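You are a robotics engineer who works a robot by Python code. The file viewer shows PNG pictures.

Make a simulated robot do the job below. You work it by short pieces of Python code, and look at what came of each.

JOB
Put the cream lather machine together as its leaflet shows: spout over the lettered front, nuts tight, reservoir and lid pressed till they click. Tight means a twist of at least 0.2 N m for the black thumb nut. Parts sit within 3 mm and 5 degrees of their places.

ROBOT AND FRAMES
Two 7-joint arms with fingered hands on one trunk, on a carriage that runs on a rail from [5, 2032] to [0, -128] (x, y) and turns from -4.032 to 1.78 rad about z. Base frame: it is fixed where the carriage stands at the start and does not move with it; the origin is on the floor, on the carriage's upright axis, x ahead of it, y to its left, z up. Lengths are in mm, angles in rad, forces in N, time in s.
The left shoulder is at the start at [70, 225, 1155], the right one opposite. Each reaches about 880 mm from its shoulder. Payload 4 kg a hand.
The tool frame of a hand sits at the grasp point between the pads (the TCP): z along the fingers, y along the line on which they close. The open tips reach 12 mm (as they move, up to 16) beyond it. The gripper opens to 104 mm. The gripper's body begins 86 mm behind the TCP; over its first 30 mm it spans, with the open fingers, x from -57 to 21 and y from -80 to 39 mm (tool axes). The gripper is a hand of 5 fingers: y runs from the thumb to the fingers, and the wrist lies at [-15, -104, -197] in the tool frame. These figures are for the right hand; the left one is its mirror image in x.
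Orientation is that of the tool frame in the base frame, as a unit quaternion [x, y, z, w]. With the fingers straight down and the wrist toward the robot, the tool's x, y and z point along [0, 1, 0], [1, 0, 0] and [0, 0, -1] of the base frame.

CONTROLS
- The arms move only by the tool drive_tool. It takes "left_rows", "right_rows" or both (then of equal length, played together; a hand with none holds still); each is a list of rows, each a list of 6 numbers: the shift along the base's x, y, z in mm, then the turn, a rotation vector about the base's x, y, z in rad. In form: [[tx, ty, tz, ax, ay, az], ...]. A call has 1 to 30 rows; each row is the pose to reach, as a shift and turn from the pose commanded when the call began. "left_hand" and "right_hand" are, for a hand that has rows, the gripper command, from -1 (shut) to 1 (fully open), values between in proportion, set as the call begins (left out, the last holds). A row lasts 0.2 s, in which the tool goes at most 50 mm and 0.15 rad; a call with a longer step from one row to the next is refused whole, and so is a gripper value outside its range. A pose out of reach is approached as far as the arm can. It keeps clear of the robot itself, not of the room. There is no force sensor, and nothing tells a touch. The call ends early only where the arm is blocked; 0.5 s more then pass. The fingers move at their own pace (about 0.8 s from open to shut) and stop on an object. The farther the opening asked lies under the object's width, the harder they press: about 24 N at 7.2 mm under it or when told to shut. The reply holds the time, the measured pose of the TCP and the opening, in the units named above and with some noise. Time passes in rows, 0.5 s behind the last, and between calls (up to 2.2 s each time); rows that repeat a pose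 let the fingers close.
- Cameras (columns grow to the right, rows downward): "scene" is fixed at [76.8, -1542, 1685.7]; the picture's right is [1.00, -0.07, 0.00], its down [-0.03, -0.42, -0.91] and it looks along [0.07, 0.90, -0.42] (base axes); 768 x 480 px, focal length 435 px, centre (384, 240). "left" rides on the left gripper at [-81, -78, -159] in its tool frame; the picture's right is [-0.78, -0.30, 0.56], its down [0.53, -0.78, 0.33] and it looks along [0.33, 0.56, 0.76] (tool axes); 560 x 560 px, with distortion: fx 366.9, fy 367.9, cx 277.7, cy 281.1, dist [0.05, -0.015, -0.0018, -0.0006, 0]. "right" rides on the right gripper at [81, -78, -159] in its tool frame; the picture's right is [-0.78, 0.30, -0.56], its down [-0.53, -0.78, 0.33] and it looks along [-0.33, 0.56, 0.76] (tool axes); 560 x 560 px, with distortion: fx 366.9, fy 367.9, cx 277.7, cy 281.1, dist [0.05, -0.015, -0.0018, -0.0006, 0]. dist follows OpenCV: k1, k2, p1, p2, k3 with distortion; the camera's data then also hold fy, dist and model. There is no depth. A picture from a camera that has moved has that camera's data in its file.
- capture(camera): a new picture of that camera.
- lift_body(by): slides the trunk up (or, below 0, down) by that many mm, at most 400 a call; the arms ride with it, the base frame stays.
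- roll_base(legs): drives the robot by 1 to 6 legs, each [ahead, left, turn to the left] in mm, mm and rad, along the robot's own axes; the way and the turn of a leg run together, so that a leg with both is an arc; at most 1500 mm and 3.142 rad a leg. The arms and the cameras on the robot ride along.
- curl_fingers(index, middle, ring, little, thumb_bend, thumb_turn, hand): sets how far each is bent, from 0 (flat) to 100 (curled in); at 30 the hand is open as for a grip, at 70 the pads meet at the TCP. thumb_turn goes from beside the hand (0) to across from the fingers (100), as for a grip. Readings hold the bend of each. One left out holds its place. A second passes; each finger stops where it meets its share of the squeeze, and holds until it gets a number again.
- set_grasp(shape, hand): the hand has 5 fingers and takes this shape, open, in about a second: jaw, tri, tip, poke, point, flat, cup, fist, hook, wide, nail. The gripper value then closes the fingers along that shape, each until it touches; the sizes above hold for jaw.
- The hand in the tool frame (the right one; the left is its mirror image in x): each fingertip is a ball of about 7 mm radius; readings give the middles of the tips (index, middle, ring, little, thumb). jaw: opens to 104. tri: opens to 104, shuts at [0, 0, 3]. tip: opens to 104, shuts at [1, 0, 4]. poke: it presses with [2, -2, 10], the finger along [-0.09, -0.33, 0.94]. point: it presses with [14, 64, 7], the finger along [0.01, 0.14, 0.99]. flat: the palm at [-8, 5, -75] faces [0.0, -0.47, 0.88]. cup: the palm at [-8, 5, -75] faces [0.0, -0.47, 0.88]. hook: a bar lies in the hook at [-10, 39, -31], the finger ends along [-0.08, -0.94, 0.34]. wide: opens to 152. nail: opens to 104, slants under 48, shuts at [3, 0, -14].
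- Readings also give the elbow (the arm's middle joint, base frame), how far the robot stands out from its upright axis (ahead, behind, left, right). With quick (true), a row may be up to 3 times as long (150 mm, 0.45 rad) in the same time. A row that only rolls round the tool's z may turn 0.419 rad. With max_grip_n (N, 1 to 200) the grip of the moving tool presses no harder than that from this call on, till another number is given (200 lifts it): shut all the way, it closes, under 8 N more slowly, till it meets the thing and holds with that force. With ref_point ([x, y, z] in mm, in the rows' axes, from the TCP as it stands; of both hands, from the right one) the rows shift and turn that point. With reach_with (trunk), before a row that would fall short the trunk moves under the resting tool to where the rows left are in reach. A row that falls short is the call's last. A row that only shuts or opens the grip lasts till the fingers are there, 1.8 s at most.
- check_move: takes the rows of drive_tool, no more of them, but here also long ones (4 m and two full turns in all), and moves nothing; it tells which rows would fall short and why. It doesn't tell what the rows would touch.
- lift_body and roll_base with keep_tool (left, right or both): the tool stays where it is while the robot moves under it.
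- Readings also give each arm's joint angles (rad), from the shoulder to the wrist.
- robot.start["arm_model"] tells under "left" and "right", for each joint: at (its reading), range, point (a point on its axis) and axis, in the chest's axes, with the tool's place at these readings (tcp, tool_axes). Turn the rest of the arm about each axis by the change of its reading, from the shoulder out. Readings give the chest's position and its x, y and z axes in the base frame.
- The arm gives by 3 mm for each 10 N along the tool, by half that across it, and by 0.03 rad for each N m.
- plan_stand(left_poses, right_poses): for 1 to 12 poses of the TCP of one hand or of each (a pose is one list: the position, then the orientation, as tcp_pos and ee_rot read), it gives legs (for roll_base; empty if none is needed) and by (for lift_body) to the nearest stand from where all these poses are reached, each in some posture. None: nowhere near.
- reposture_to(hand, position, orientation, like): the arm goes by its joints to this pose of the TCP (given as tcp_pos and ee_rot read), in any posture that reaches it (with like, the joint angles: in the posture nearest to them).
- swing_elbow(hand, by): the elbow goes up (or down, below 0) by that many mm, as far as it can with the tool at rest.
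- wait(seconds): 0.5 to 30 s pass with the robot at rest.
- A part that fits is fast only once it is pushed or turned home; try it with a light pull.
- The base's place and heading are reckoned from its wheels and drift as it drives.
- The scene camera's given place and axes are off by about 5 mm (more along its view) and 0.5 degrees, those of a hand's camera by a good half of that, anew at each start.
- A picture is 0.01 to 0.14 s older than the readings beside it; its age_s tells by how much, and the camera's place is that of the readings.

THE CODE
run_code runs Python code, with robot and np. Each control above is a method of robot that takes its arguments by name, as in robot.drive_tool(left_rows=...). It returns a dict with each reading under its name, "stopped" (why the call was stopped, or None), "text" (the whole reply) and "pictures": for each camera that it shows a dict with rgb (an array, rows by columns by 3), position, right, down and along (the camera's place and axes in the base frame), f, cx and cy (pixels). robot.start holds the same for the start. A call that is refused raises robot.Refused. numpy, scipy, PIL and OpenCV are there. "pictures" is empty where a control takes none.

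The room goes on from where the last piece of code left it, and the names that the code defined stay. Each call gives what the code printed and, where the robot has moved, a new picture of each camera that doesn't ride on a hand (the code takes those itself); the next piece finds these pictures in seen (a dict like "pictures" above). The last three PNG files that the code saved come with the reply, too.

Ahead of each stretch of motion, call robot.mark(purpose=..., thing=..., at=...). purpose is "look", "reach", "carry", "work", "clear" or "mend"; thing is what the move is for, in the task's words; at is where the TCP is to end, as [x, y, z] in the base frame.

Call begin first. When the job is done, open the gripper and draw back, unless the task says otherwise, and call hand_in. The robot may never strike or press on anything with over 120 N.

Request:
begin()

```text
The code runs in /workdir/runs/start0.
t: 0.0
left_tcp_pos: [649.2, -7.8, 1125.5]
left_ee_rot: [0.707, 0.708, 0.0, -0.001]
left_opening: 103.8
left_shape: jaw
left_bend: [30.0, 30.0, 30.0, 30.0, 30.0, 97.0]
left_fingertips: [[-5.1, 57.8, 3.0], [11.2, 58.8, 4.5], [28.4, 60.0, -0.5], [42.5, 57.4, -19.6], [0.0, -59.2, 1.9]]
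left_joint angles: [1.56, 0.124, -1.005, 1.309, 0.808, -1.765, 0.916]
left_elbow: [408.3, 252.0, 1160.1]
right_tcp_pos: [354.5, -442.5, 1176.5]
right_ee_rot: [0.707, 0.707, 0.0, 0.0]
right_opening: 103.6
right_shape: jaw
right_bend: [30.0, 30.0, 30.0, 30.0, 30.0, 97.0]
right_fingertips: [[6.0, 58.1, 3.4], [-10.6, 58.8, 4.2], [-28.0, 58.8, 1.0], [-43.3, 56.6, -18.5], [-0.5, -59.2, 2.3]]
right_joint angles: [0.129, 1.405, 0.836, 2.094, 1.6, -1.913, 0.424]
right_elbow: [90.1, -562.0, 1115.2]
trunk travel left (down, up): [-650.0, 290.0]
robot x, y, heading: [-1.5, 1.1, -0.004]
stands out: [725.0, 228.0, 2253.0, 630.0]
chest position: [-1.1, -0.5, 1154.8]
chest axes: [[1.0, 0.0, 0.0], [0.0, 1.0, 0.0], [0.0, 0.0, 1.0]]
at 0 s; pictures: scene
```

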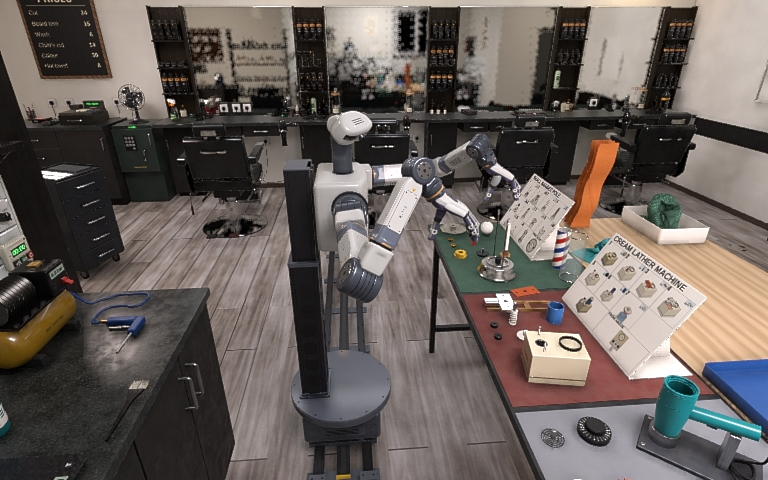

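```python
from PIL import Image
import cv2, json
print(robot.start.keys())
print(robot.start['arm_model'])
for c in ['scene','left','right']:
    r=robot.capture(camera=c)
    p=r['pictures'][c]
    print({k:v for k,v in p.items() if k!='rgb'})
    im=Image.fromarray(p['rgb'])
    if c=='scene':
        S0=p
        im=im.crop((460,220,720,410)).resize((1300,950),Image.LANCZOS)
    im.save(c+'.png')
```

```text
dict_keys(['stopped', 'text', 't', 'left_tcp_pos', 'left_ee_rot', 'left_opening', 'left_shape', 'left_bend', 'left_fingertips', 'left_joint angles', 'left_elbow', 'right_tcp_pos', 'right_ee_rot', 'right_opening', 'right_shape', 'right_bend', 'right_fingertips', 'right_joint angles', 'right_elbow', 'trunk travel left (down, up)', 'robot x, y, heading', 'stands out', 'chest position', 'chest axes', 'pictures', 'arm_model'])
{'left': {'at': [1.56015, 0.12374, -1.00601, 1.3097, 0.80809, -1.76435, 0.91595], 'range': [[-1.15192, 2.96706], [-0.40143, 2.56563], [-2.56563, 2.56563], [0.03491, 2.51327], [-2.86234, 2.86234], [-2.00713, 2.00713], [-3.00197, 3.00197]], 'point': [[70.0, 155.0, 0.0], [70.0, 225.0, 0.0], [171.2, 237.6, -1.1], [409.5, 250.2, 7.1], [465.3, 177.2, 56.7], [544.1, 7.9, 168.4], [577.2, 8.0, 124.4]], 'axis': [[0.0, -1.0, 0.0], [0.0106, 0.0, 0.9999], [-0.9923, -0.1234, 0.0106], [0.057, -0.5312, -0.8453], [-0.3624, 0.7779, -0.5133], [-0.6332, -0.6096, -0.4769], [-0.6015, -0.0003, 0.7989]], 'slides': [False, False, False, False, False, False, False], 'tcp': [648.5, -7.0, -28.9], 'tool_axes': [[-0.0008, 1.0, -0.0002], [1.0, 0.0008, -0.0004], [-0.0004, -0.0002, -1.0]]}, 'right': {'at': [0.12863, 1.40534, 0.83584, 2.09492, 1.60099, -1.91271, 0.42412], 'range': [[-1.15192, 2.96706], [-0.40143, 2.56563], [-2.56563, 2.56563], [0.03491, 2.51327], [-2.86234, 2.86234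], [-2.00713, 2.00713], [-3.00197, 3.00197]], 'point': [[70.0, -155.0, 0.0], [70.0, -225.0, 0.0], [72.1, -325.6, -16.7], [88.6, -562.8, -39.3], [144.2, -541.4, 46.3], [249.5, -457.0, 217.0], [282.6, -457.0, 173.1]], 'axis': [[0.0, -1.0, 0.0], [-0.9917, 0.0, -0.1283], [0.0211, -0.9863, -0.1634], [-0.8206, -0.1104, 0.5607], [0.4838, 0.3878, 0.7845], [0.3287, -0.9113, 0.2477], [0.6019, 0.0, -0.7986]], 'slides': [False, False, False, False, False, False, False], 'tcp': [353.9, -442.0, 19.8], 'tool_axes': [[-0.0001, 1.0, -0.0001], [1.0, 0.0001, 0.0001], [0.0001, -0.0001, -1.0]]}}
{'position': array([   76.8, -1542. ,  1685.7]), 'right': array([ 0.9972, -0.0749,  0.    ]), 'down': array([-0.0315, -0.4193, -0.9073]), 'along': array([ 0.068 ,  0.9048, -0.4204]), 'f': 434.9, 'cx': 384.0, 'cy': 240.0, 'age_s': 0.047}
{'position': array([ 572.7,  -88.4, 1284.7]), 'right': array([-0.2971, -0.7762, -0.556 ]), 'down': array([-0.7767,  0.5352, -0.3321]), 'along': array([ 0.5554,  0.3333, -0.7619]), 'f': 366.9, 'cx': 277.7, 'cy': 281.1, 'fy': 367.9, 'dist': array([ 0.05  , -0.015 , -0.0018, -0.0006,  0.    ]), 'model': 'radial', 'age_s': 0.025}
{'position': array([ 276.9, -360.9, 1335.3]), 'right': array([ 0.2956, -0.7755,  0.5579]), 'down': array([-0.7777, -0.5345, -0.3308]), 'along': array([ 0.5547, -0.3361, -0.7612]), 'f': 366.9, 'cx': 277.7, 'cy': 281.1, 'fy': 367.9, 'dist': array([ 0.05  , -0.015 , -0.0018, -0.0006,  0.    ]), 'model': 'radial', 'age_s': 0.037}
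at 0 s; pictures: scene.png, left.png, right.png
```

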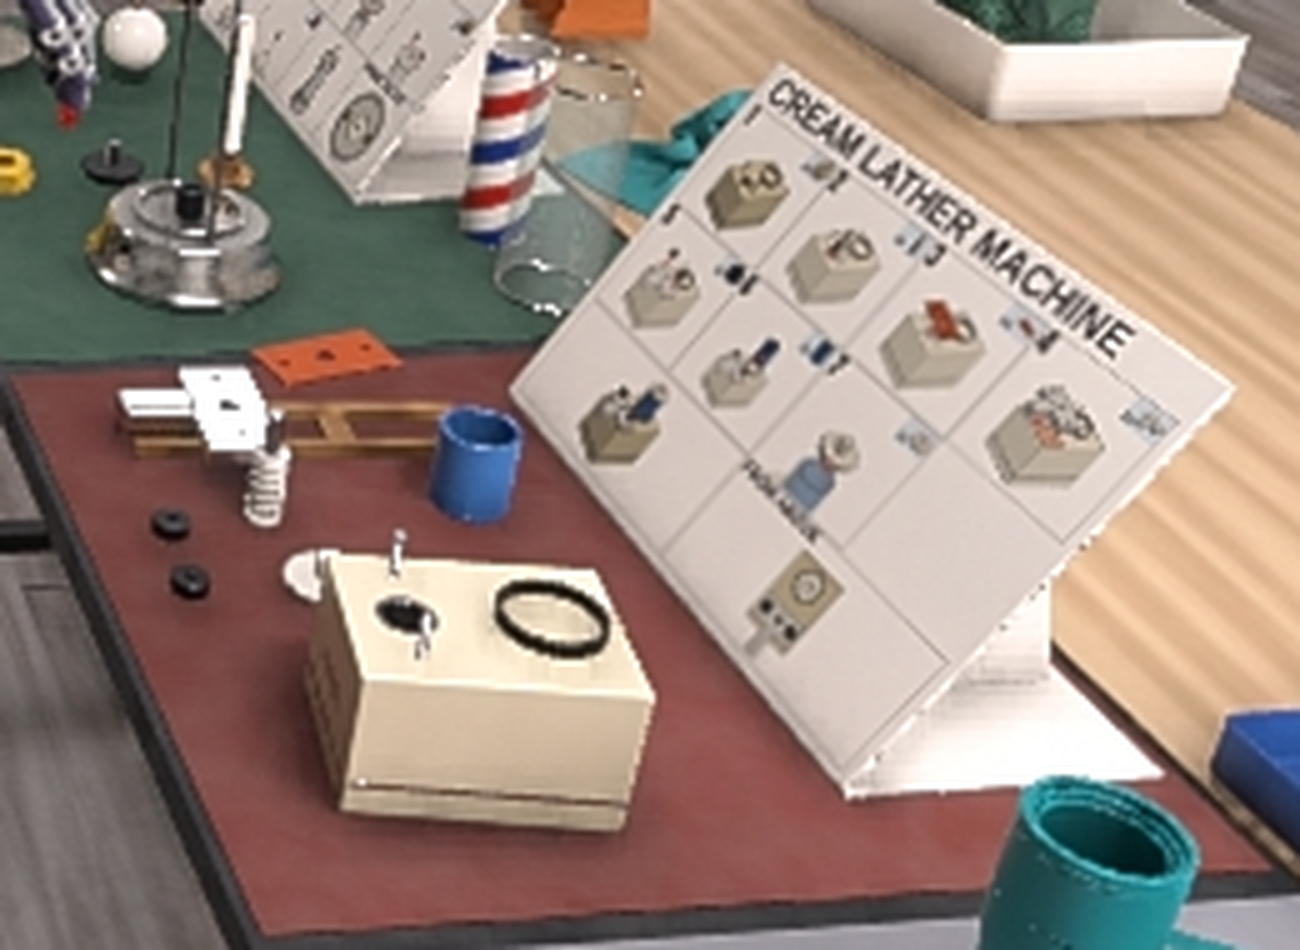

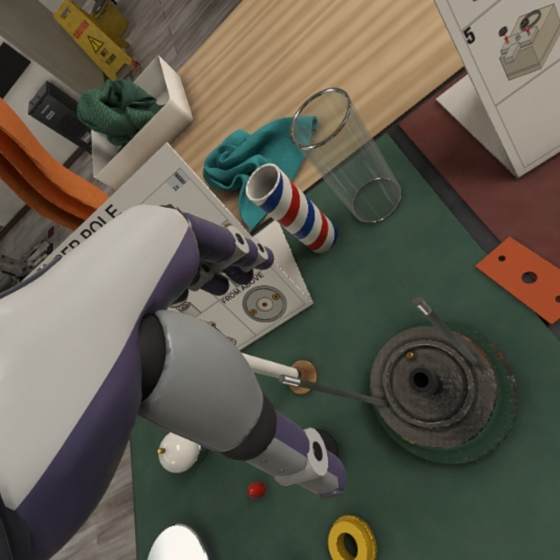

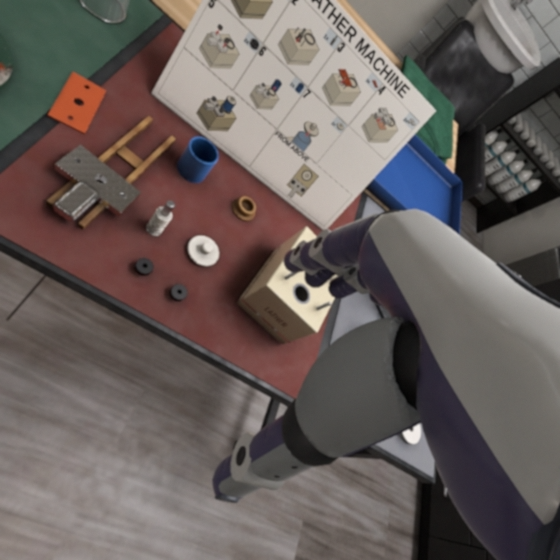

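```python
def cap(c):
    r=robot.capture(camera=c); p=r['pictures'][c]; p['r']={k:v for k,v in r.items() if k not in('pictures','text')}
    return p
def capavg(c,n=4):
    ps=[cap(c) for i in range(n)]
    p=dict(ps[-1]); p['rgb']=np.clip(np.mean([q['rgb'].astype(float) for q in ps],0)+.5,0,255).astype(np.uint8)
    for k in ['position','right','down','along']:
        p[k]=np.mean([q[k] for q in ps],0)
    return p
def crop(p,box,s,name,grid=0):
    from PIL import ImageDraw
    im=Image.fromarray(p['rgb']).crop(box); im=im.resize((int(im.width*s),int(im.height*s)),Image.BICUBIC)
    if grid:
        d=ImageDraw.Draw(im)
        for x in range((box[0]//grid+1)*grid,box[2],grid):
            X=(x-box[0]+.5)*s; d.line([(X,0),(X,8)],fill=(255,255,0)); d.text((X+2,8),str(x),fill=(255,255,0))
        for y in range((box[1]//grid+1)*grid,box[3],grid):
            Y=(y-box[1]+.5)*s; d.line([(0,Y),(8,Y)],fill=(255,255,0)); d.text((10,Y-5),str(y),fill=(255,255,0))
    im.save(name)
R0=capavg('right',6); L0=capavg('left',6); S0=capavg('scene',6)
crop(R0,(30,60,350,350),4,'a.png',20)
crop(R0,(140,0,450,240),4.5,'b.png',20)
crop(S0,(470,275,610,395),9,'c.png',10)
```

```text
at 0 s; pictures: a.png, b.png, c.png
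```

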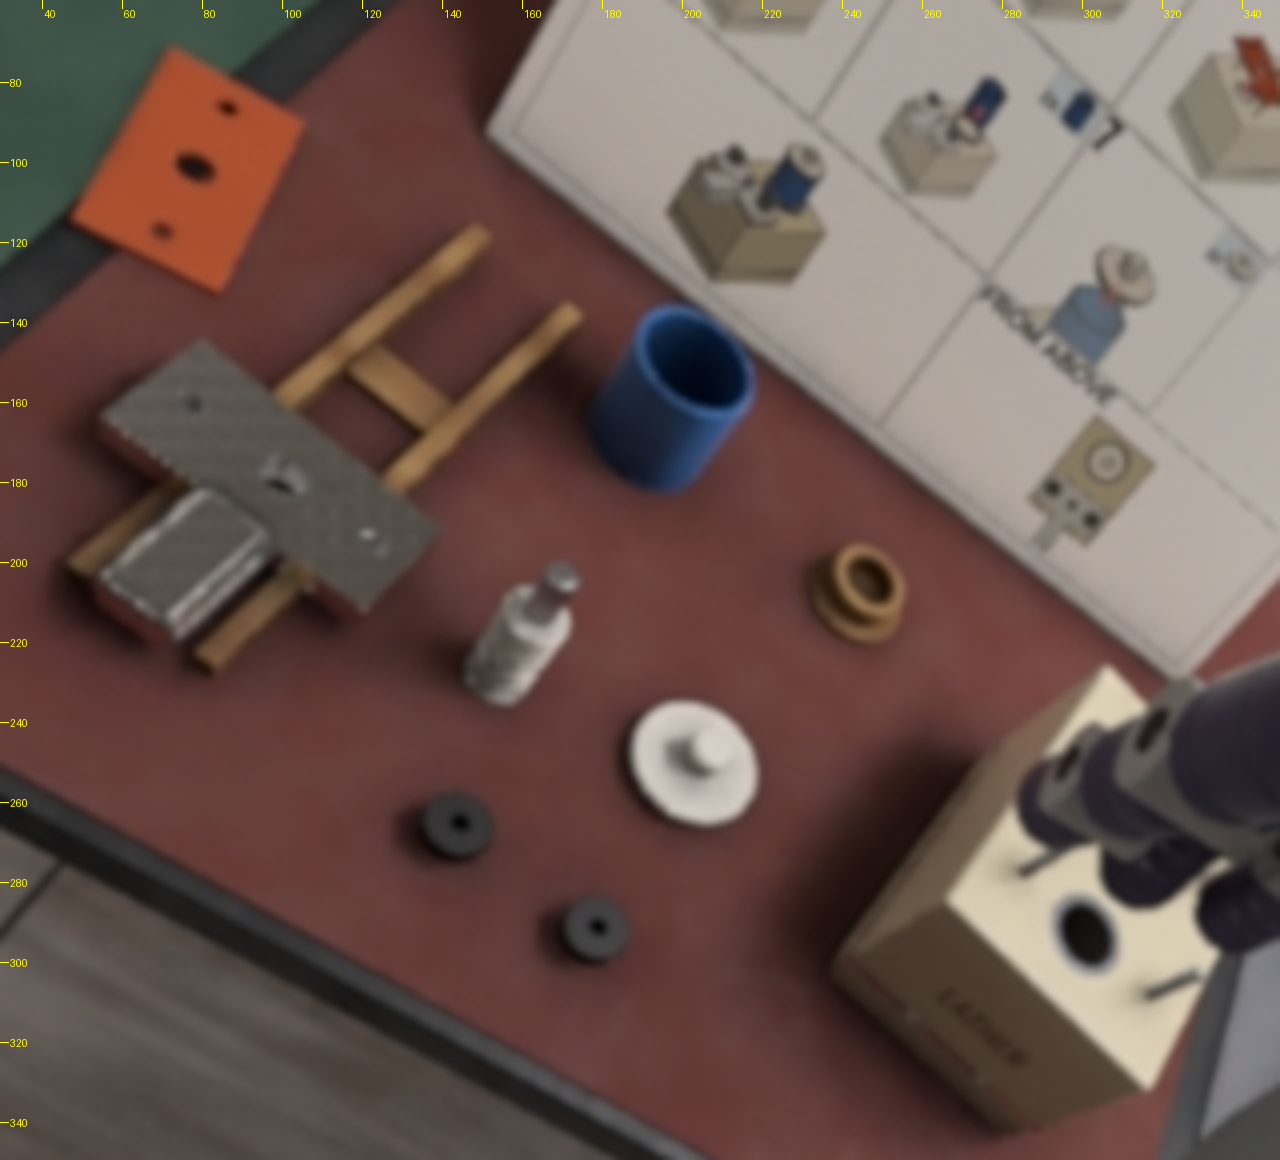

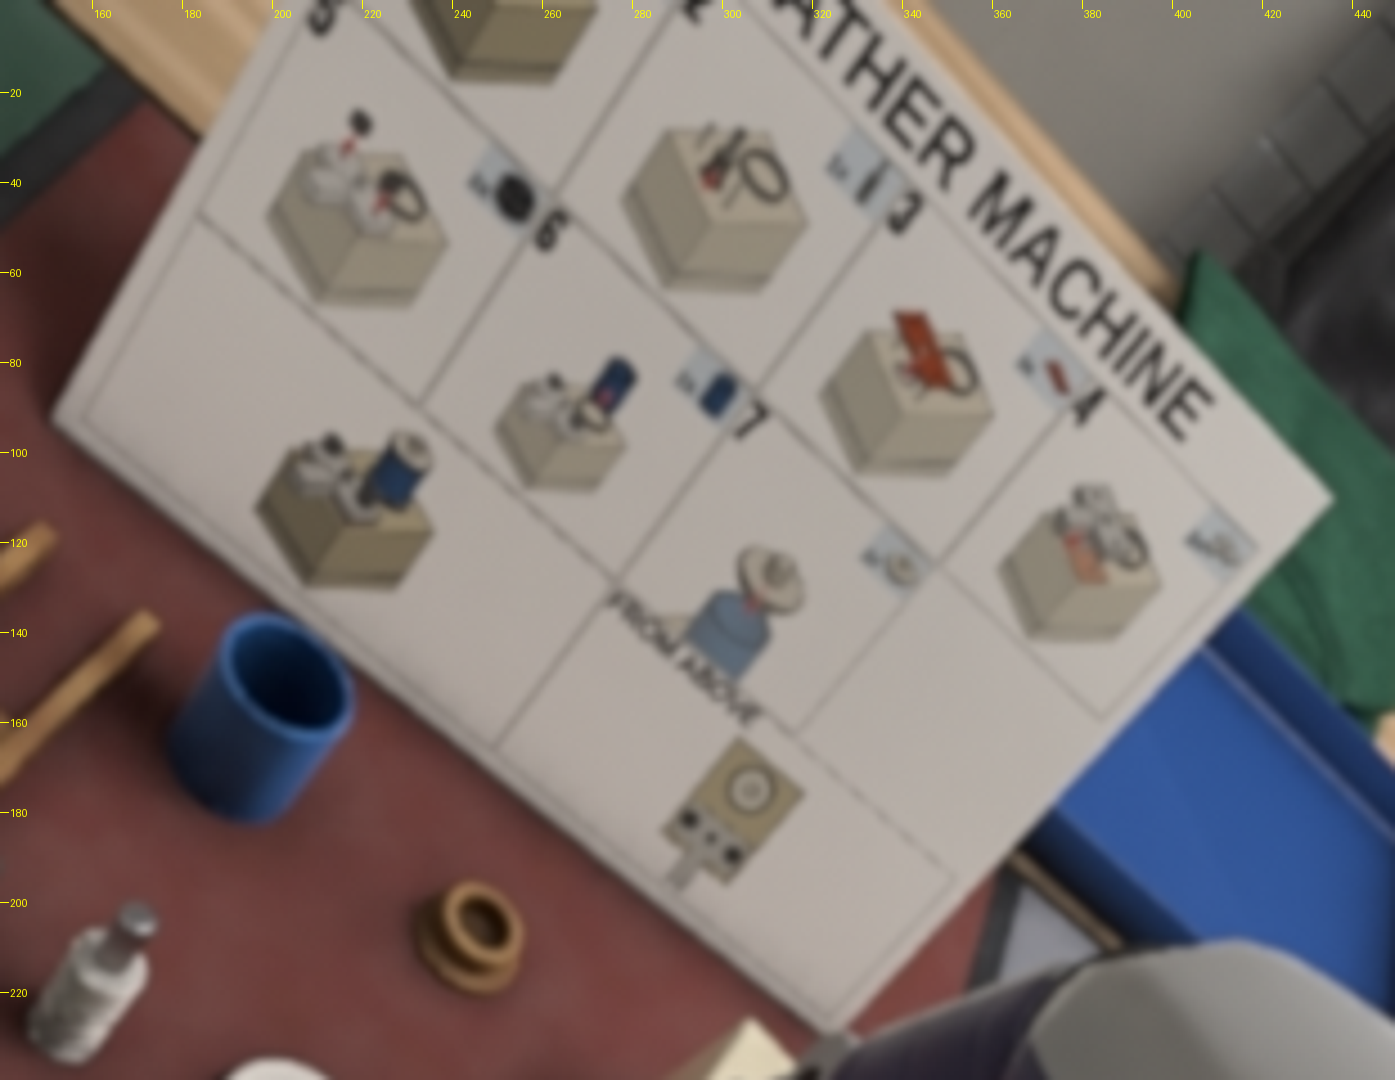

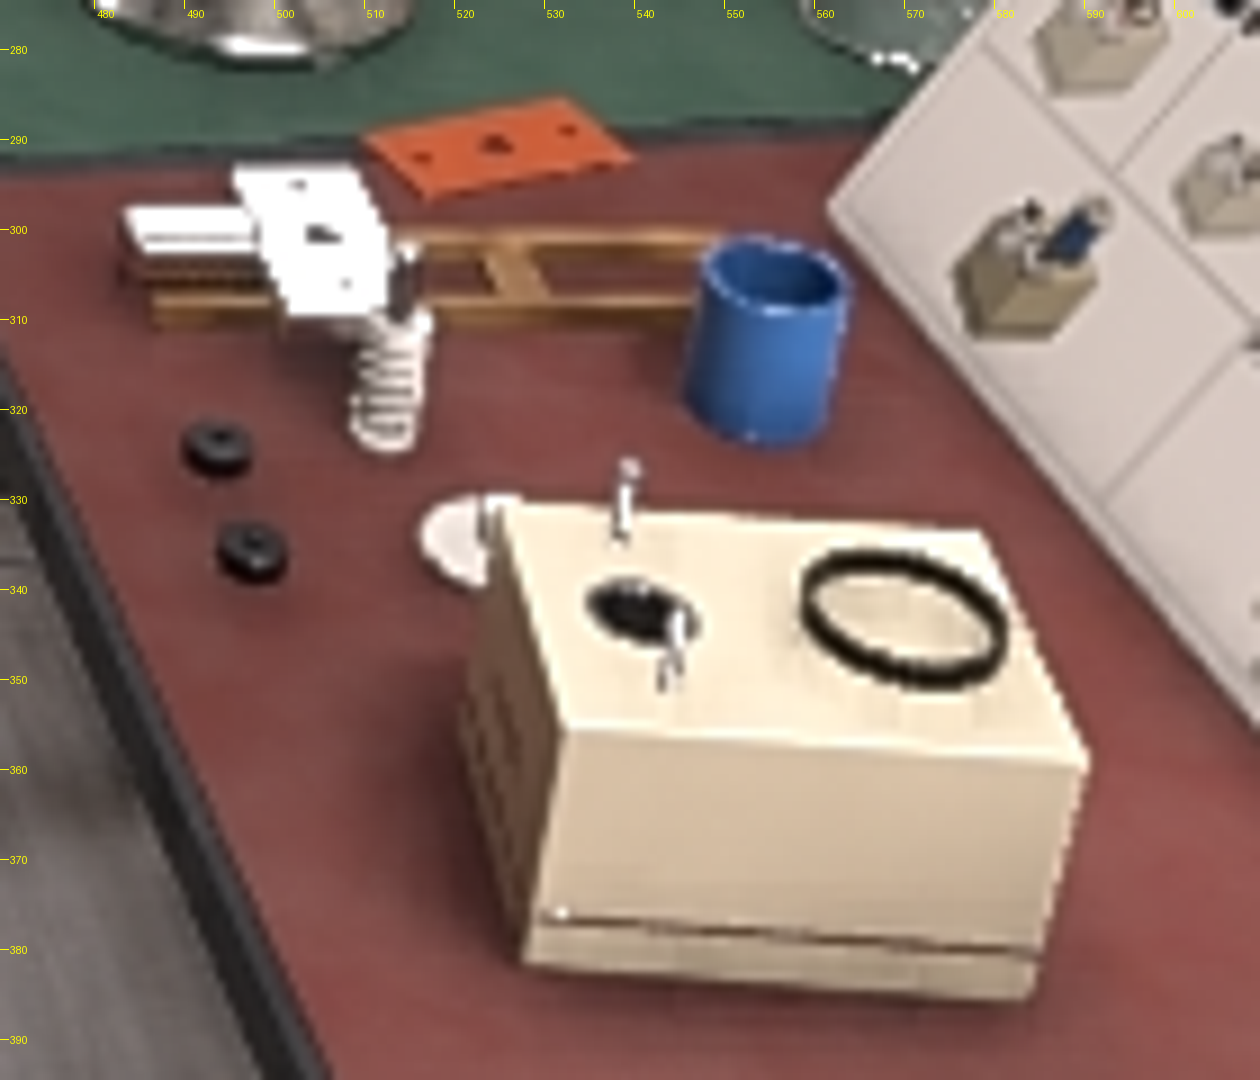

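```python
from scipy.spatial.transform import Rotation as Rot
from scipy.optimize import least_squares
np.set_printoptions(precision=2,suppress=True,linewidth=160)
def camR(p):
    M=np.array([p['right'],p['down'],p['along']],float)
    u,s,vt=np.linalg.svd(M); return u@vt
def K(p): return np.array([[p['f'],0,p['cx']],[0,p.get('fy',p['f']),p['cy']],[0,0,1.]])
def D(p): return np.array(p.get('dist',np.zeros(5)),float)
# pixel coords: index coords (pixel centre = integer); OFF shifts to the camera's convention
OFF=0.5
def proj(p,X):
    X=np.atleast_2d(np.array(X,float)); c=(X-p['position'])@camR(p).T
    x=c[:,0]/c[:,2]; y=c[:,1]/c[:,2]; k1,k2,p1,p2,k3=D(p); r2=x*x+y*y
    f=1+k1*r2+k2*r2*r2+k3*r2**3
    xd=x*f+2*p1*x*y+p2*(r2+2*x*x); yd=y*f+p1*(r2+2*y*y)+2*p2*x*y
    return np.stack([p['f']*xd+p['cx']-OFF,p.get('fy',p['f'])*yd+p['cy']-OFF],1)
def ray(p,uv):
    n=cv2.undistortPoints(np.array([[uv]],float)+OFF,K(p),D(p))[0,0]
    d=camR(p).T@np.array([n[0],n[1],1.]); return d/np.linalg.norm(d)
def onz(p,uv,z):
    d=ray(p,uv); return p['position']+d*(z-p['position'][2])/d[2]
def tri(*obs):
    A=np.zeros((3,3));b=np.zeros(3)
    for p,uv in obs:
        d=ray(p,uv);M=np.eye(3)-np.outer(d,d);A+=M;b+=M@p['position']
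    X=np.linalg.solve(A,b)
    return X,np.array([np.linalg.norm(np.cross(X-p['position'],ray(p,uv))) for p,uv in obs])
def ca(x,y): return (30+x/4-.5,60+y/4-.5)
def cc(x,y): return (470+x/9-.5,275+y/9-.5)
pts={'gasket c':(ca(195,167),cc(496,144)),'gasket h1':(ca(227,107),cc(568,130)),'gasket h2':(ca(162,231),cc(421,157)),
'spout c':(ca(284,477),cc(322,234)),'spout h1':(ca(193,402),cc(298,185)),'spout h2':(ca(372,540),cc(346,284)),
'nut1':(ca(460,822),cc(219,439)),'nut2':(ca(598,927),cc(254,542)),'res top':(ca(695,358),cc(775,273)),
'auger top':(ca(562,576),cc(407,252)),'bore':(ca(1086,935),cc(641,612)),'stud1 base':(ca(1021,873),cc(621,540)),'stud2 base':(ca(1147,996),cc(667,686)),
'stud2 top':(ca(1198,975),cc(679,615)),
'box FL':(ca(947,902),cc(499,502)),'box FR':(ca(1149,1090),cc(566,729)),'box BL':(ca(1107,665),cc(980,532)),'box FR bot':(ca(1012,1135),cc(522,962)),
'leaflet BL':(ca(487,130),cc(827,205))}
for k,(a,b) in pts.items(): print(k,*tri((R0,a),(S0,b)))
print('leaf BR',tri((R0,(324,229.5)),(S0,(460+848/5-.5,220+797/5-.5))))
print('leaf TR',tri((R0,(435.8,110)),(S0,(460+1236/5-.5,220+388/5-.5))))
crop(L0,(420,0,560,340),3.5,'a.png',20)
```

```text
gasket c [ 716.54 -172.57  818.65] [1.17 1.17]
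gasket h1 [ 750.53 -164.89  819.3 ] [1.14 1.14]
gasket h2 [ 681.27 -181.11  819.26] [1.37 1.37]
spout c [ 607.25 -267.25  839.96] [0.96 0.96]
spout h1 [ 609.98 -232.05  841.13] [2.04 2.04]
spout h2 [ 605.7  -301.37  839.43] [1.34 1.34]
nut1 [ 532.99 -379.73  827.07] [1.72 1.72]
nut2 [ 526.22 -440.87  826.9 ] [1.22 1.22]
res top [ 746.19 -356.18  873.8 ] [1.29 1.29]
auger top [ 601.64 -361.02  893.12] [1.38 1.38]
bore [ 590.5  -593.41  911.94] [0.79 0.79]
stud1 base [ 597.98 -558.06  911.85] [0.15 0.15]
stud2 base [ 583.76 -628.38  911.68] [0.31 0.31]
stud2 top [ 583.55 -629.45  940.  ] [1.49 1.49]
box FL [ 567.54 -534.16  910.88] [0.56 0.56]
box FR [ 547.95 -642.19  909.46] [1.12 1.12]
box BL [ 715.23 -562.13  912.06] [0.94 0.94]
box FR bot [ 548.28 -640.88  817.59] [1.32 1.32]
leaflet BL [ 831.08 -233.95  821.65] [0.7 0.7]
leaf BR (array([ 838.01, -650.85,  816.54]), array([1.76, 1.76]))
leaf TR (array([ 982.24, -649.54, 1079.02]), array([1.26, 1.26]))
at 0 s; pictures: a.png
```

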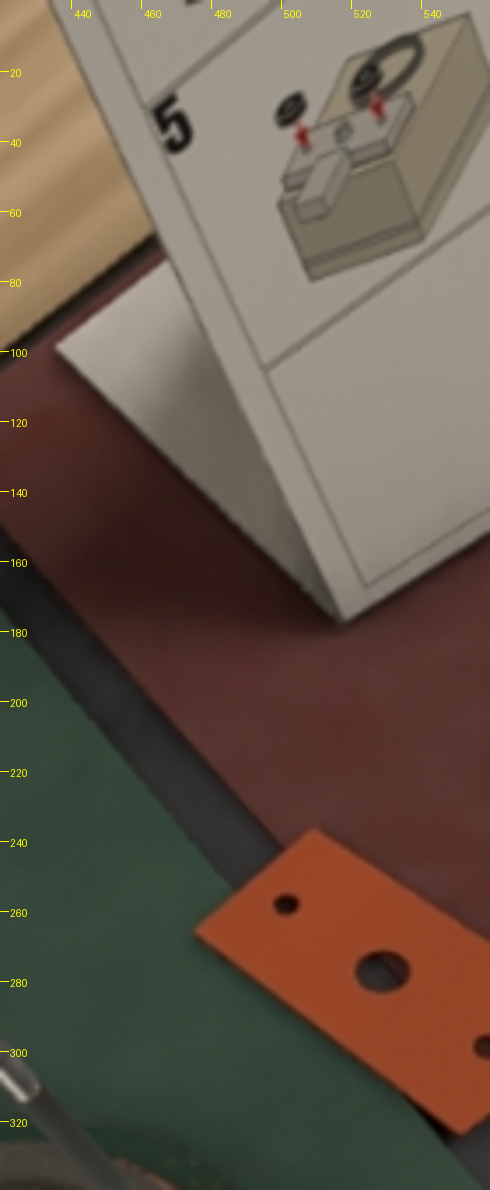

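```python
def rect(p,O,U,V,w,h,s,interp=cv2.INTER_CUBIC):
    # plane picture: origin O (top-left), U right, V down, size w x h mm, s px/mm
    xs,ys=np.meshgrid((np.arange(int(w*s))+.5)/s,(np.arange(int(h*s))+.5)/s)
    X=np.array(O)+xs.reshape(-1,1)*np.array(U)+ys.reshape(-1,1)*np.array(V)
    uv=proj(p,X).reshape(xs.shape+(2,)).astype(np.float32)
    return cv2.remap(p['rgb'],uv[...,0],uv[...,1],interp)
BL=np.array([831,-234,818.]);BR=np.array([838,-651,817.]);TR=np.array([982,-649.5,1079.])
LU=(BR-BL)/np.linalg.norm(BR-BL); LV=(BR-TR)/np.linalg.norm(BR-TR); TL=BL+TR-BR
Image.fromarray(rect(S0,TL,LU,LV,420,300,3.3)).save('a.png')
Image.fromarray(rect(R0,TL,LU,LV,420,300,3.3)).save('b.png')
crop(R0,(220,180,275,235),16,'c.png',10)
print(robot.plan_stand(right_poses=[[716,-172,830,.707,.707,0,0],[590,-593,930,.707,.707,0,0],[746,-356,860,.707,.707,0,0],[680,-610,1020,.707,.707,0,0]])['text'])
```

```text
legs: [[-0.3, -127.9, 0.0], [0.0, 0.0, 0.262]]
by: 0.0
at 0 s; pictures: scene, a.png, b.png, c.png
```

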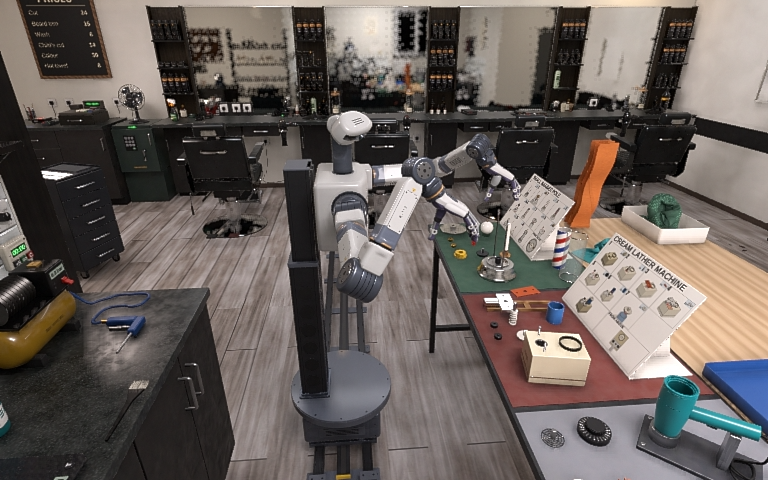

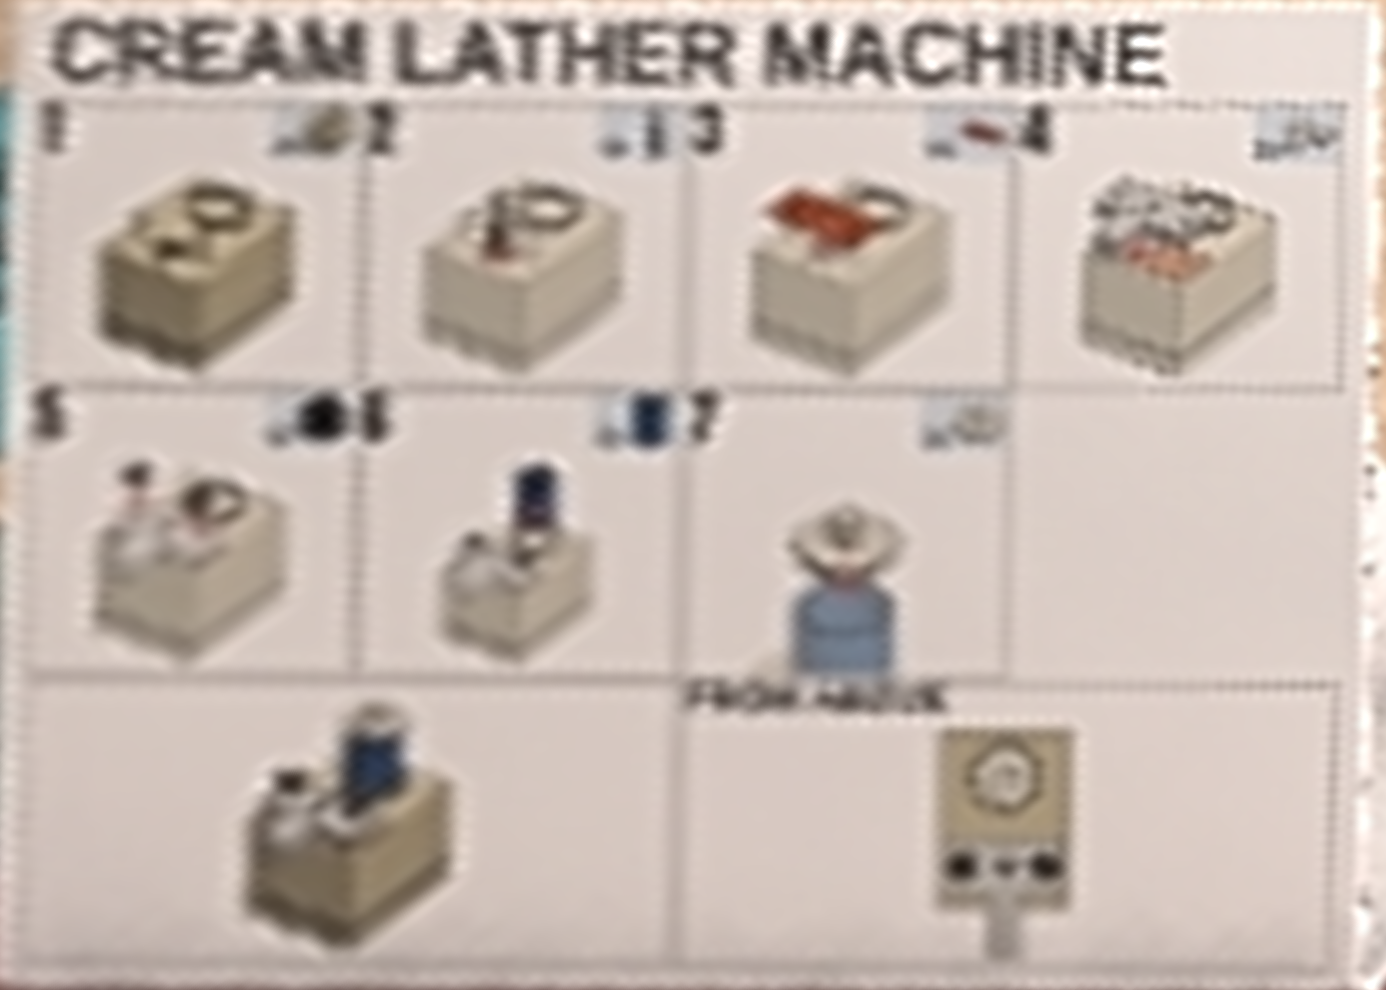

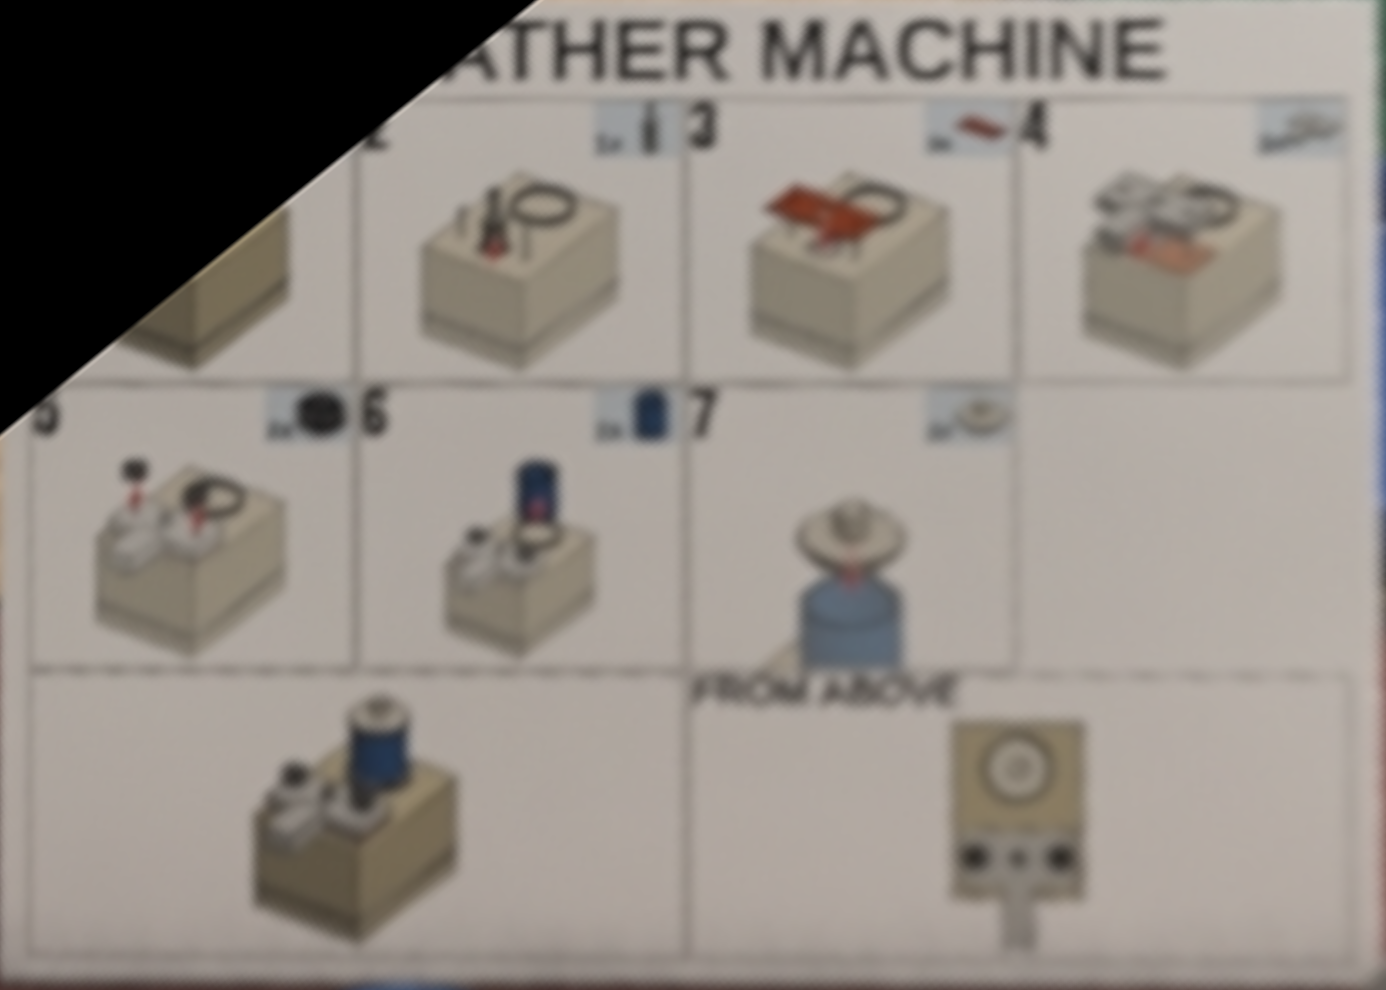

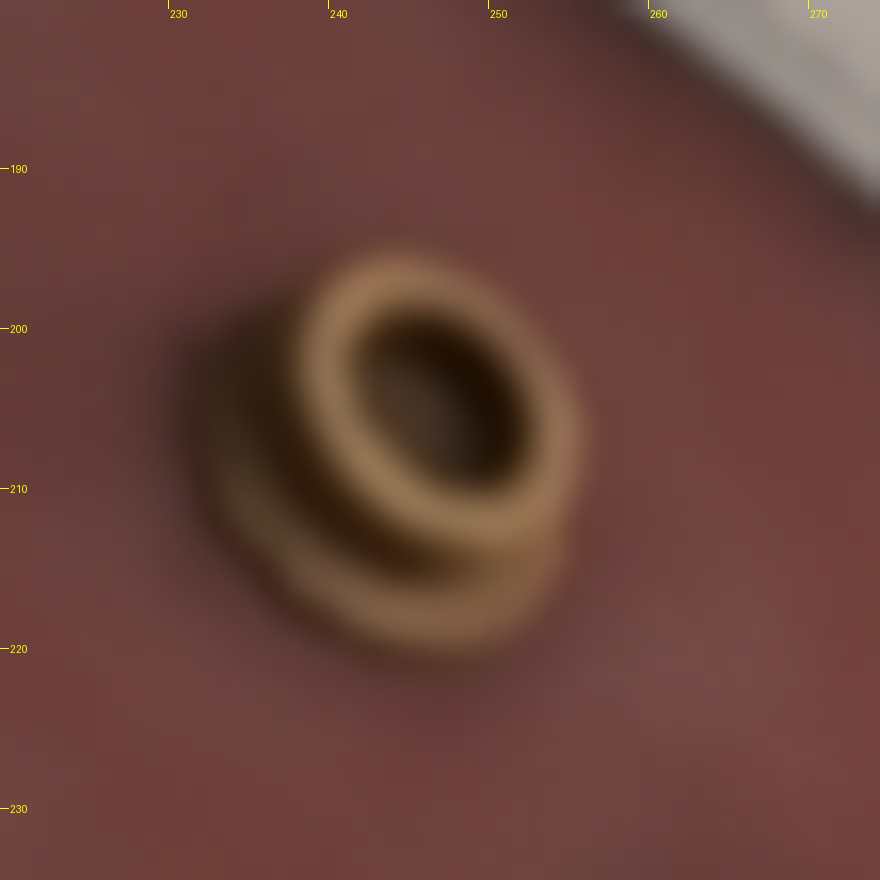

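```python
from PIL import ImageDraw
def top(p,cx,cy,z,hw,s,name=None,grid=10,hh=None,gain=1.0,marks=None):
    # top-down picture: +x up, +y left
    hh=hh or hw
    a=rect(p,[cx+hh,cy+hw,z],[0,-1,0],[-1,0,0],2*hw,2*hh,s)
    a=np.clip(a.astype(float)*gain,0,255).astype(np.uint8)
    im=Image.fromarray(a); d=ImageDraw.Draw(im)
    for y in range(int(np.ceil((cy-hw)/grid))*grid,int(cy+hw)+1,grid):
        X=(cy+hw-y)*s; d.line([(X,0),(X,8)],fill=(255,255,0)); d.text((X+2,8),str(y),fill=(255,255,0))
    for x in range(int(np.ceil((cx-hh)/grid))*grid,int(cx+hh)+1,grid):
        Y=(cx+hh-x)*s; d.line([(0,Y),(8,Y)],fill=(255,255,0)); d.text((10,Y-5),str(x),fill=(255,255,0))
    for m in (marks or []):
        X=(cy+hw-m[1])*s;Y=(cx+hh-m[0])*s;r=m[2]*s
        d.ellipse([X-r,Y-r,X+r,Y+r],outline=(0,255,0))
    if name: im.save(name)
    return im
top(R0,650,-330,840,190,3.5,'a.png',20,hh=150,gain=1.3)
top(L0,740,-60,818,190,3.3,'b.png',20,hh=190,gain=1.3)
AM=robot.start['arm_model']
def fk(q,side='right'):
    m=AM[side]; R=np.eye(3); t=np.zeros(3); pts=[]
    for i in range(7):
        a=np.array(m['axis'][i]);a=a/np.linalg.norm(a);P=np.array(m['point'][i])
        pts.append(R@P+t)
        Ri=Rot.from_rotvec(a*(q[i]-m['at'][i])).as_matrix()
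        t=t+R@(P-Ri@P); R=R@Ri
    return R@np.array(m['tcp'])+t, R@np.array(m['tool_axes']).T, pts
def Rdown(psi):
    c,s=np.cos(np.radians(psi)),np.sin(np.radians(psi))
    return np.array([[-s,c,0],[c,s,0],[0,0,-1.]]).T
def ik(P,Rm,stand,q0,side='right'):
    bx,by,h,zc=stand; Rb=Rot.from_euler('z',h).as_matrix()
    Pc=Rb.T@(np.array(P)-[bx,by,zc]); Rc=Rb.T@Rm
    rg=np.array(AM[side]['range']); mid=rg.mean(1)
    def f(q):
        p,R,_=fk(q,side); return np.r_[p-Pc,300*Rot.from_matrix(R@Rc.T).as_rotvec(),0.5*(q-q0)]
    s=least_squares(f,np.clip(q0,rg[:,0]+.06,rg[:,1]-.06),bounds=(rg[:,0]+.05,rg[:,1]-.05))
    return s.x,np.linalg.norm(s.fun[:6])
q0=np.array(AM['right']['at'])
for st in [(0,-128,0.26,1155),(0,-128,0.5,1155),(0,-128,0.5,1255)]:
    print(st)
    qa,e=ik([601,-361,885],Rdown(0),st,q0); print(' auger',qa,round(e,1))
    for ps in(-77,103):
        q=qa
        for u in np.linspace(0,1,6): q,e=ik(np.array([601,-361,885])*(1-u)+u*np.array([716,-172,820]),Rdown(ps*u),st,q)
        print(' gasket',ps,q,round(e,1))
    for N in ([584,-628,935],[598,-558,935]):
        qn,e=ik(N,Rdown(-11),st,qa); out=[]
        for sg in(1,-1):
            q=qn
            for k in range(0,19):
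                q2,e=ik(N,Rdown(-11+sg*10*k),st,q)
                if e>1: break
                q=q2
            out.append((-11+sg*10*(k-1),q))
        print(' nut',out)
```

```text
(0, -128, 0.26, 1155)
 auger [ 0.27  0.85 -0.09  2.03  0.59 -1.54  0.62] 0.0
 gasket -77 [ 0.99 -0.   -0.44  0.8  -0.27 -1.91  1.76] 0.0
 gasket 103 [ 1.12  0.3  -0.49  0.55  1.22 -1.58 -1.54] 0.0
 nut [(129, array([ 1.79,  1.01, -2.52,  0.45,  2.6 , -1.96, -2.66])), (-171, array([ 1.89,  1.03, -2.35,  0.82,  1.9 , -1.96,  2.9 ]))]
 nut [(159, array([ 1.84,  0.97, -2.34,  0.75,  2.27, -1.96, -2.84])), (-161, array([ 1.98,  0.95, -2.47,  1.02,  1.97, -1.88,  2.95]))]
(0, -128, 0.5, 1155)
 auger [-0.32  0.91  0.52  2.16  0.68 -1.48  0.64] 0.0
 gasket -77 [ 0.75  0.05  0.09  1.18 -0.72 -1.96  1.47] 0.0
 gasket 103 [ 0.81  0.65 -0.29  0.98  1.31 -1.63 -1.37] 0.0
 nut [(149, array([-0.81,  1.82,  0.17,  0.67,  2.33, -1.96, -2.95])), (-101, array([-0.96,  1.31,  1.06,  1.64,  0.83, -1.96,  1.95]))]
 nut [(139, array([ 2.23,  1.47, -2.45,  0.91,  2.15, -1.96, -2.47])), (-91, array([-0.88,  1.37,  0.93,  1.78,  0.87, -1.96,  2.  ]))]
(0, -128, 0.5, 1255)
 auger [-0.36  0.77  0.38  2.04  0.5  -1.25  0.6 ] 0.0
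 gasket -77 [ 0.69  0.15 -0.1   0.97 -0.46 -1.8   1.74] 0.0
 gasket 103 [ 0.78  0.57 -0.31  0.72  1.27 -1.48 -1.59] 0.0
 nut [(149, array([ 0.97,  1.35, -1.27,  0.53,  1.87, -1.96, -2.95])), (-181, array([ 1.2 ,  0.71,  1.61,  0.7 , -1.69, -1.96,  2.34]))]
 nut [(159, array([ 0.94,  1.37, -1.17,  0.9 ,  1.74, -1.96, -2.93])), (-181, array([ 1.26,  0.5 ,  1.62,  0.9 , -1.74, -1.96,  2.34]))]
at 0 s; pictures: a.png, b.png
```

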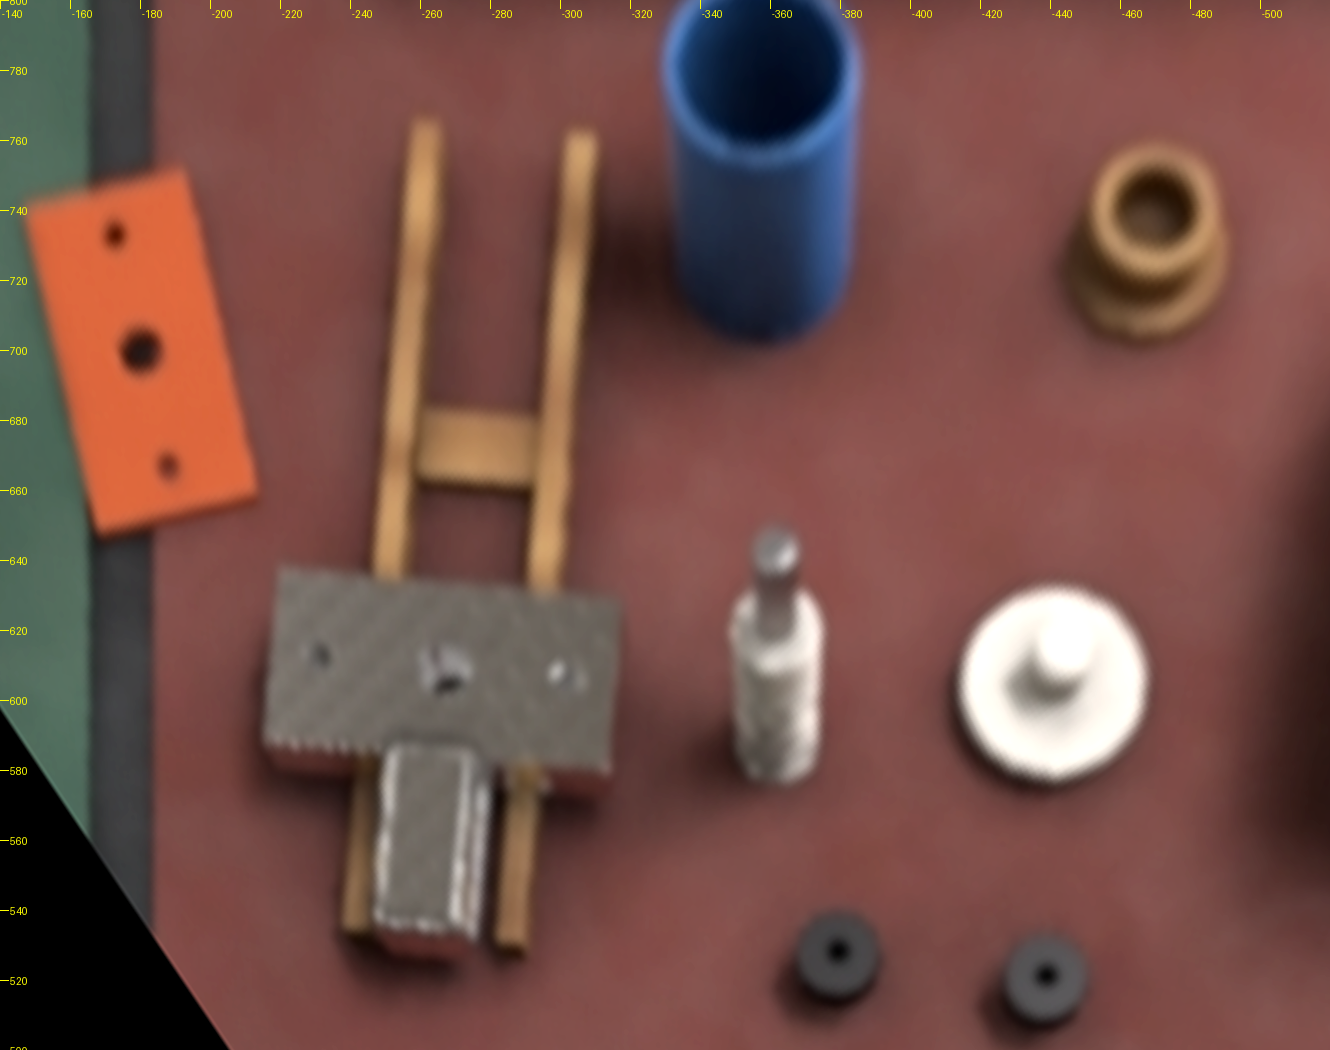

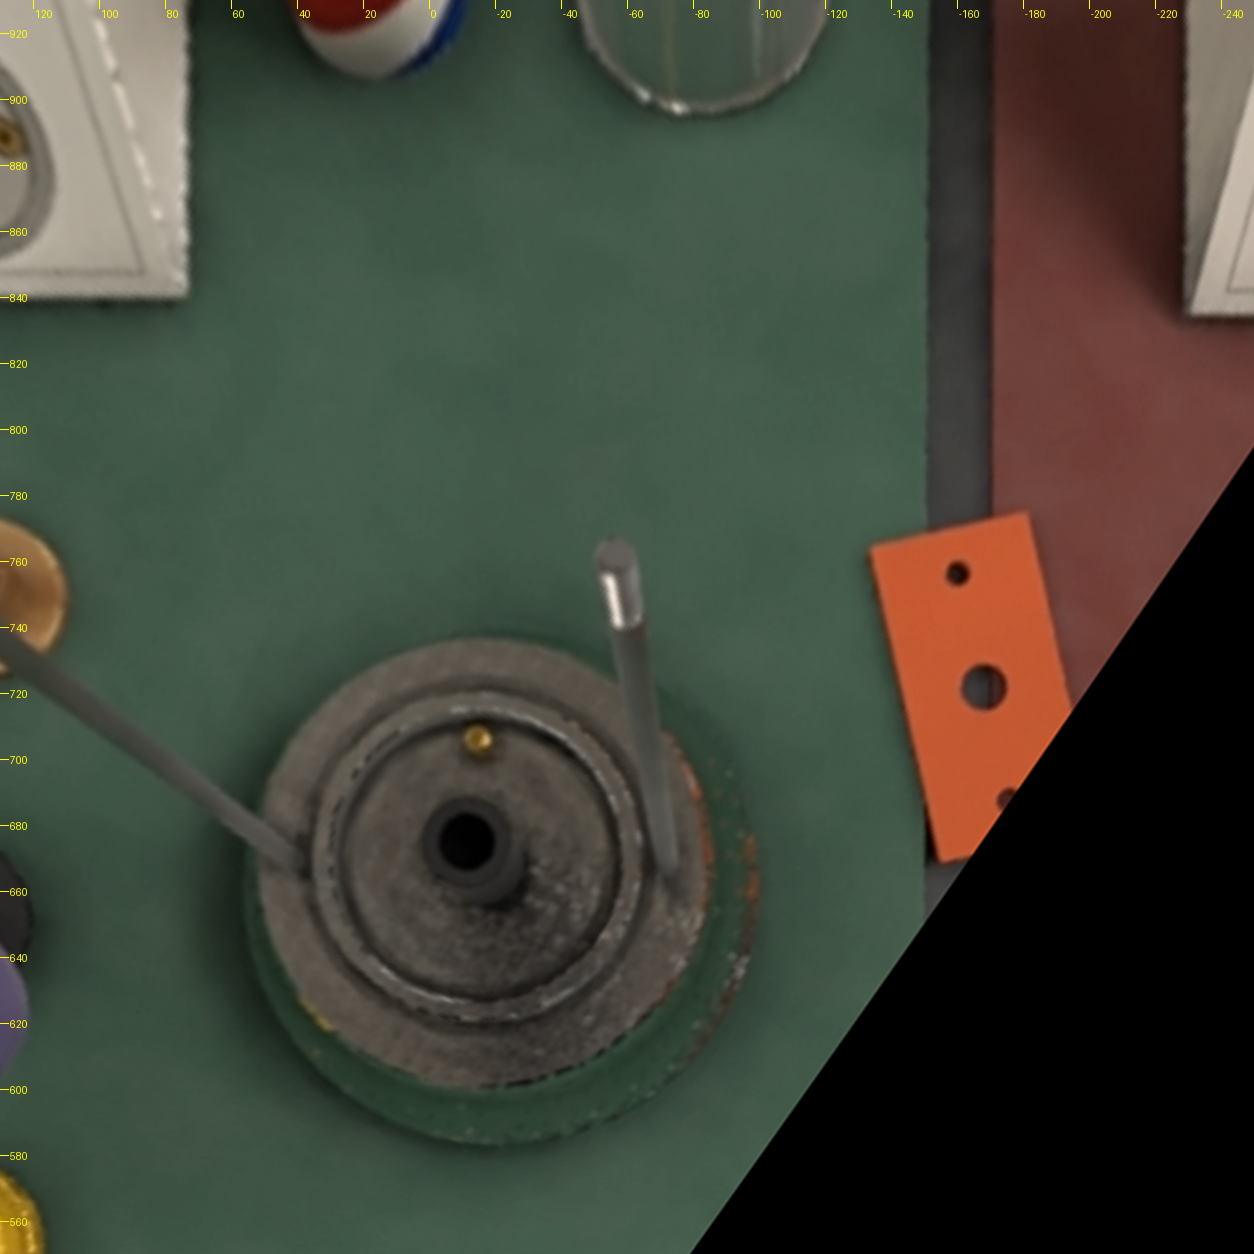

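```python
crop(S0,(440,150,600,300),8,'a.png',10)
crop(L0,(220,270,460,430),5,'b.png',10)
rs=[robot.capture(camera='right') for i in range(10)]
print(np.std([r['right_tcp_pos'] for r in rs],0), np.std([r['right_ee_rot'] for r in rs],0)*1000, np.mean([r['right_tcp_pos'] for r in rs],0))
print([r['right_ee_rot'] for r in rs[:3]],[r['pictures']['right']['position'] for r in rs[:3]],[r['pictures']['right']['right']*1000 for r in rs[:3]])
print(rs[0]['text'])
print(tri((L0,(420+382/3.5-.5,971/3.5-.5)),(R0,ca(195,167))), tri((L0,(420+382/3.5-.5,971/3.5-.5)),(S0,cc(496,144))))
```

```text
Traceback (most recent call last):
  File "code6", line 5, in <module>
    print(np.std([r['right_tcp_pos'] for r in rs],0), np.std([r['right_ee_rot'] for r in rs],0)*1000, np.mean([r['right_tcp_pos'] for r in rs],0))
                  ~^^^^^^^^^^^^^^^^^
KeyError: 'right_tcp_pos'
at 0 s; pictures: a.png, b.png
```

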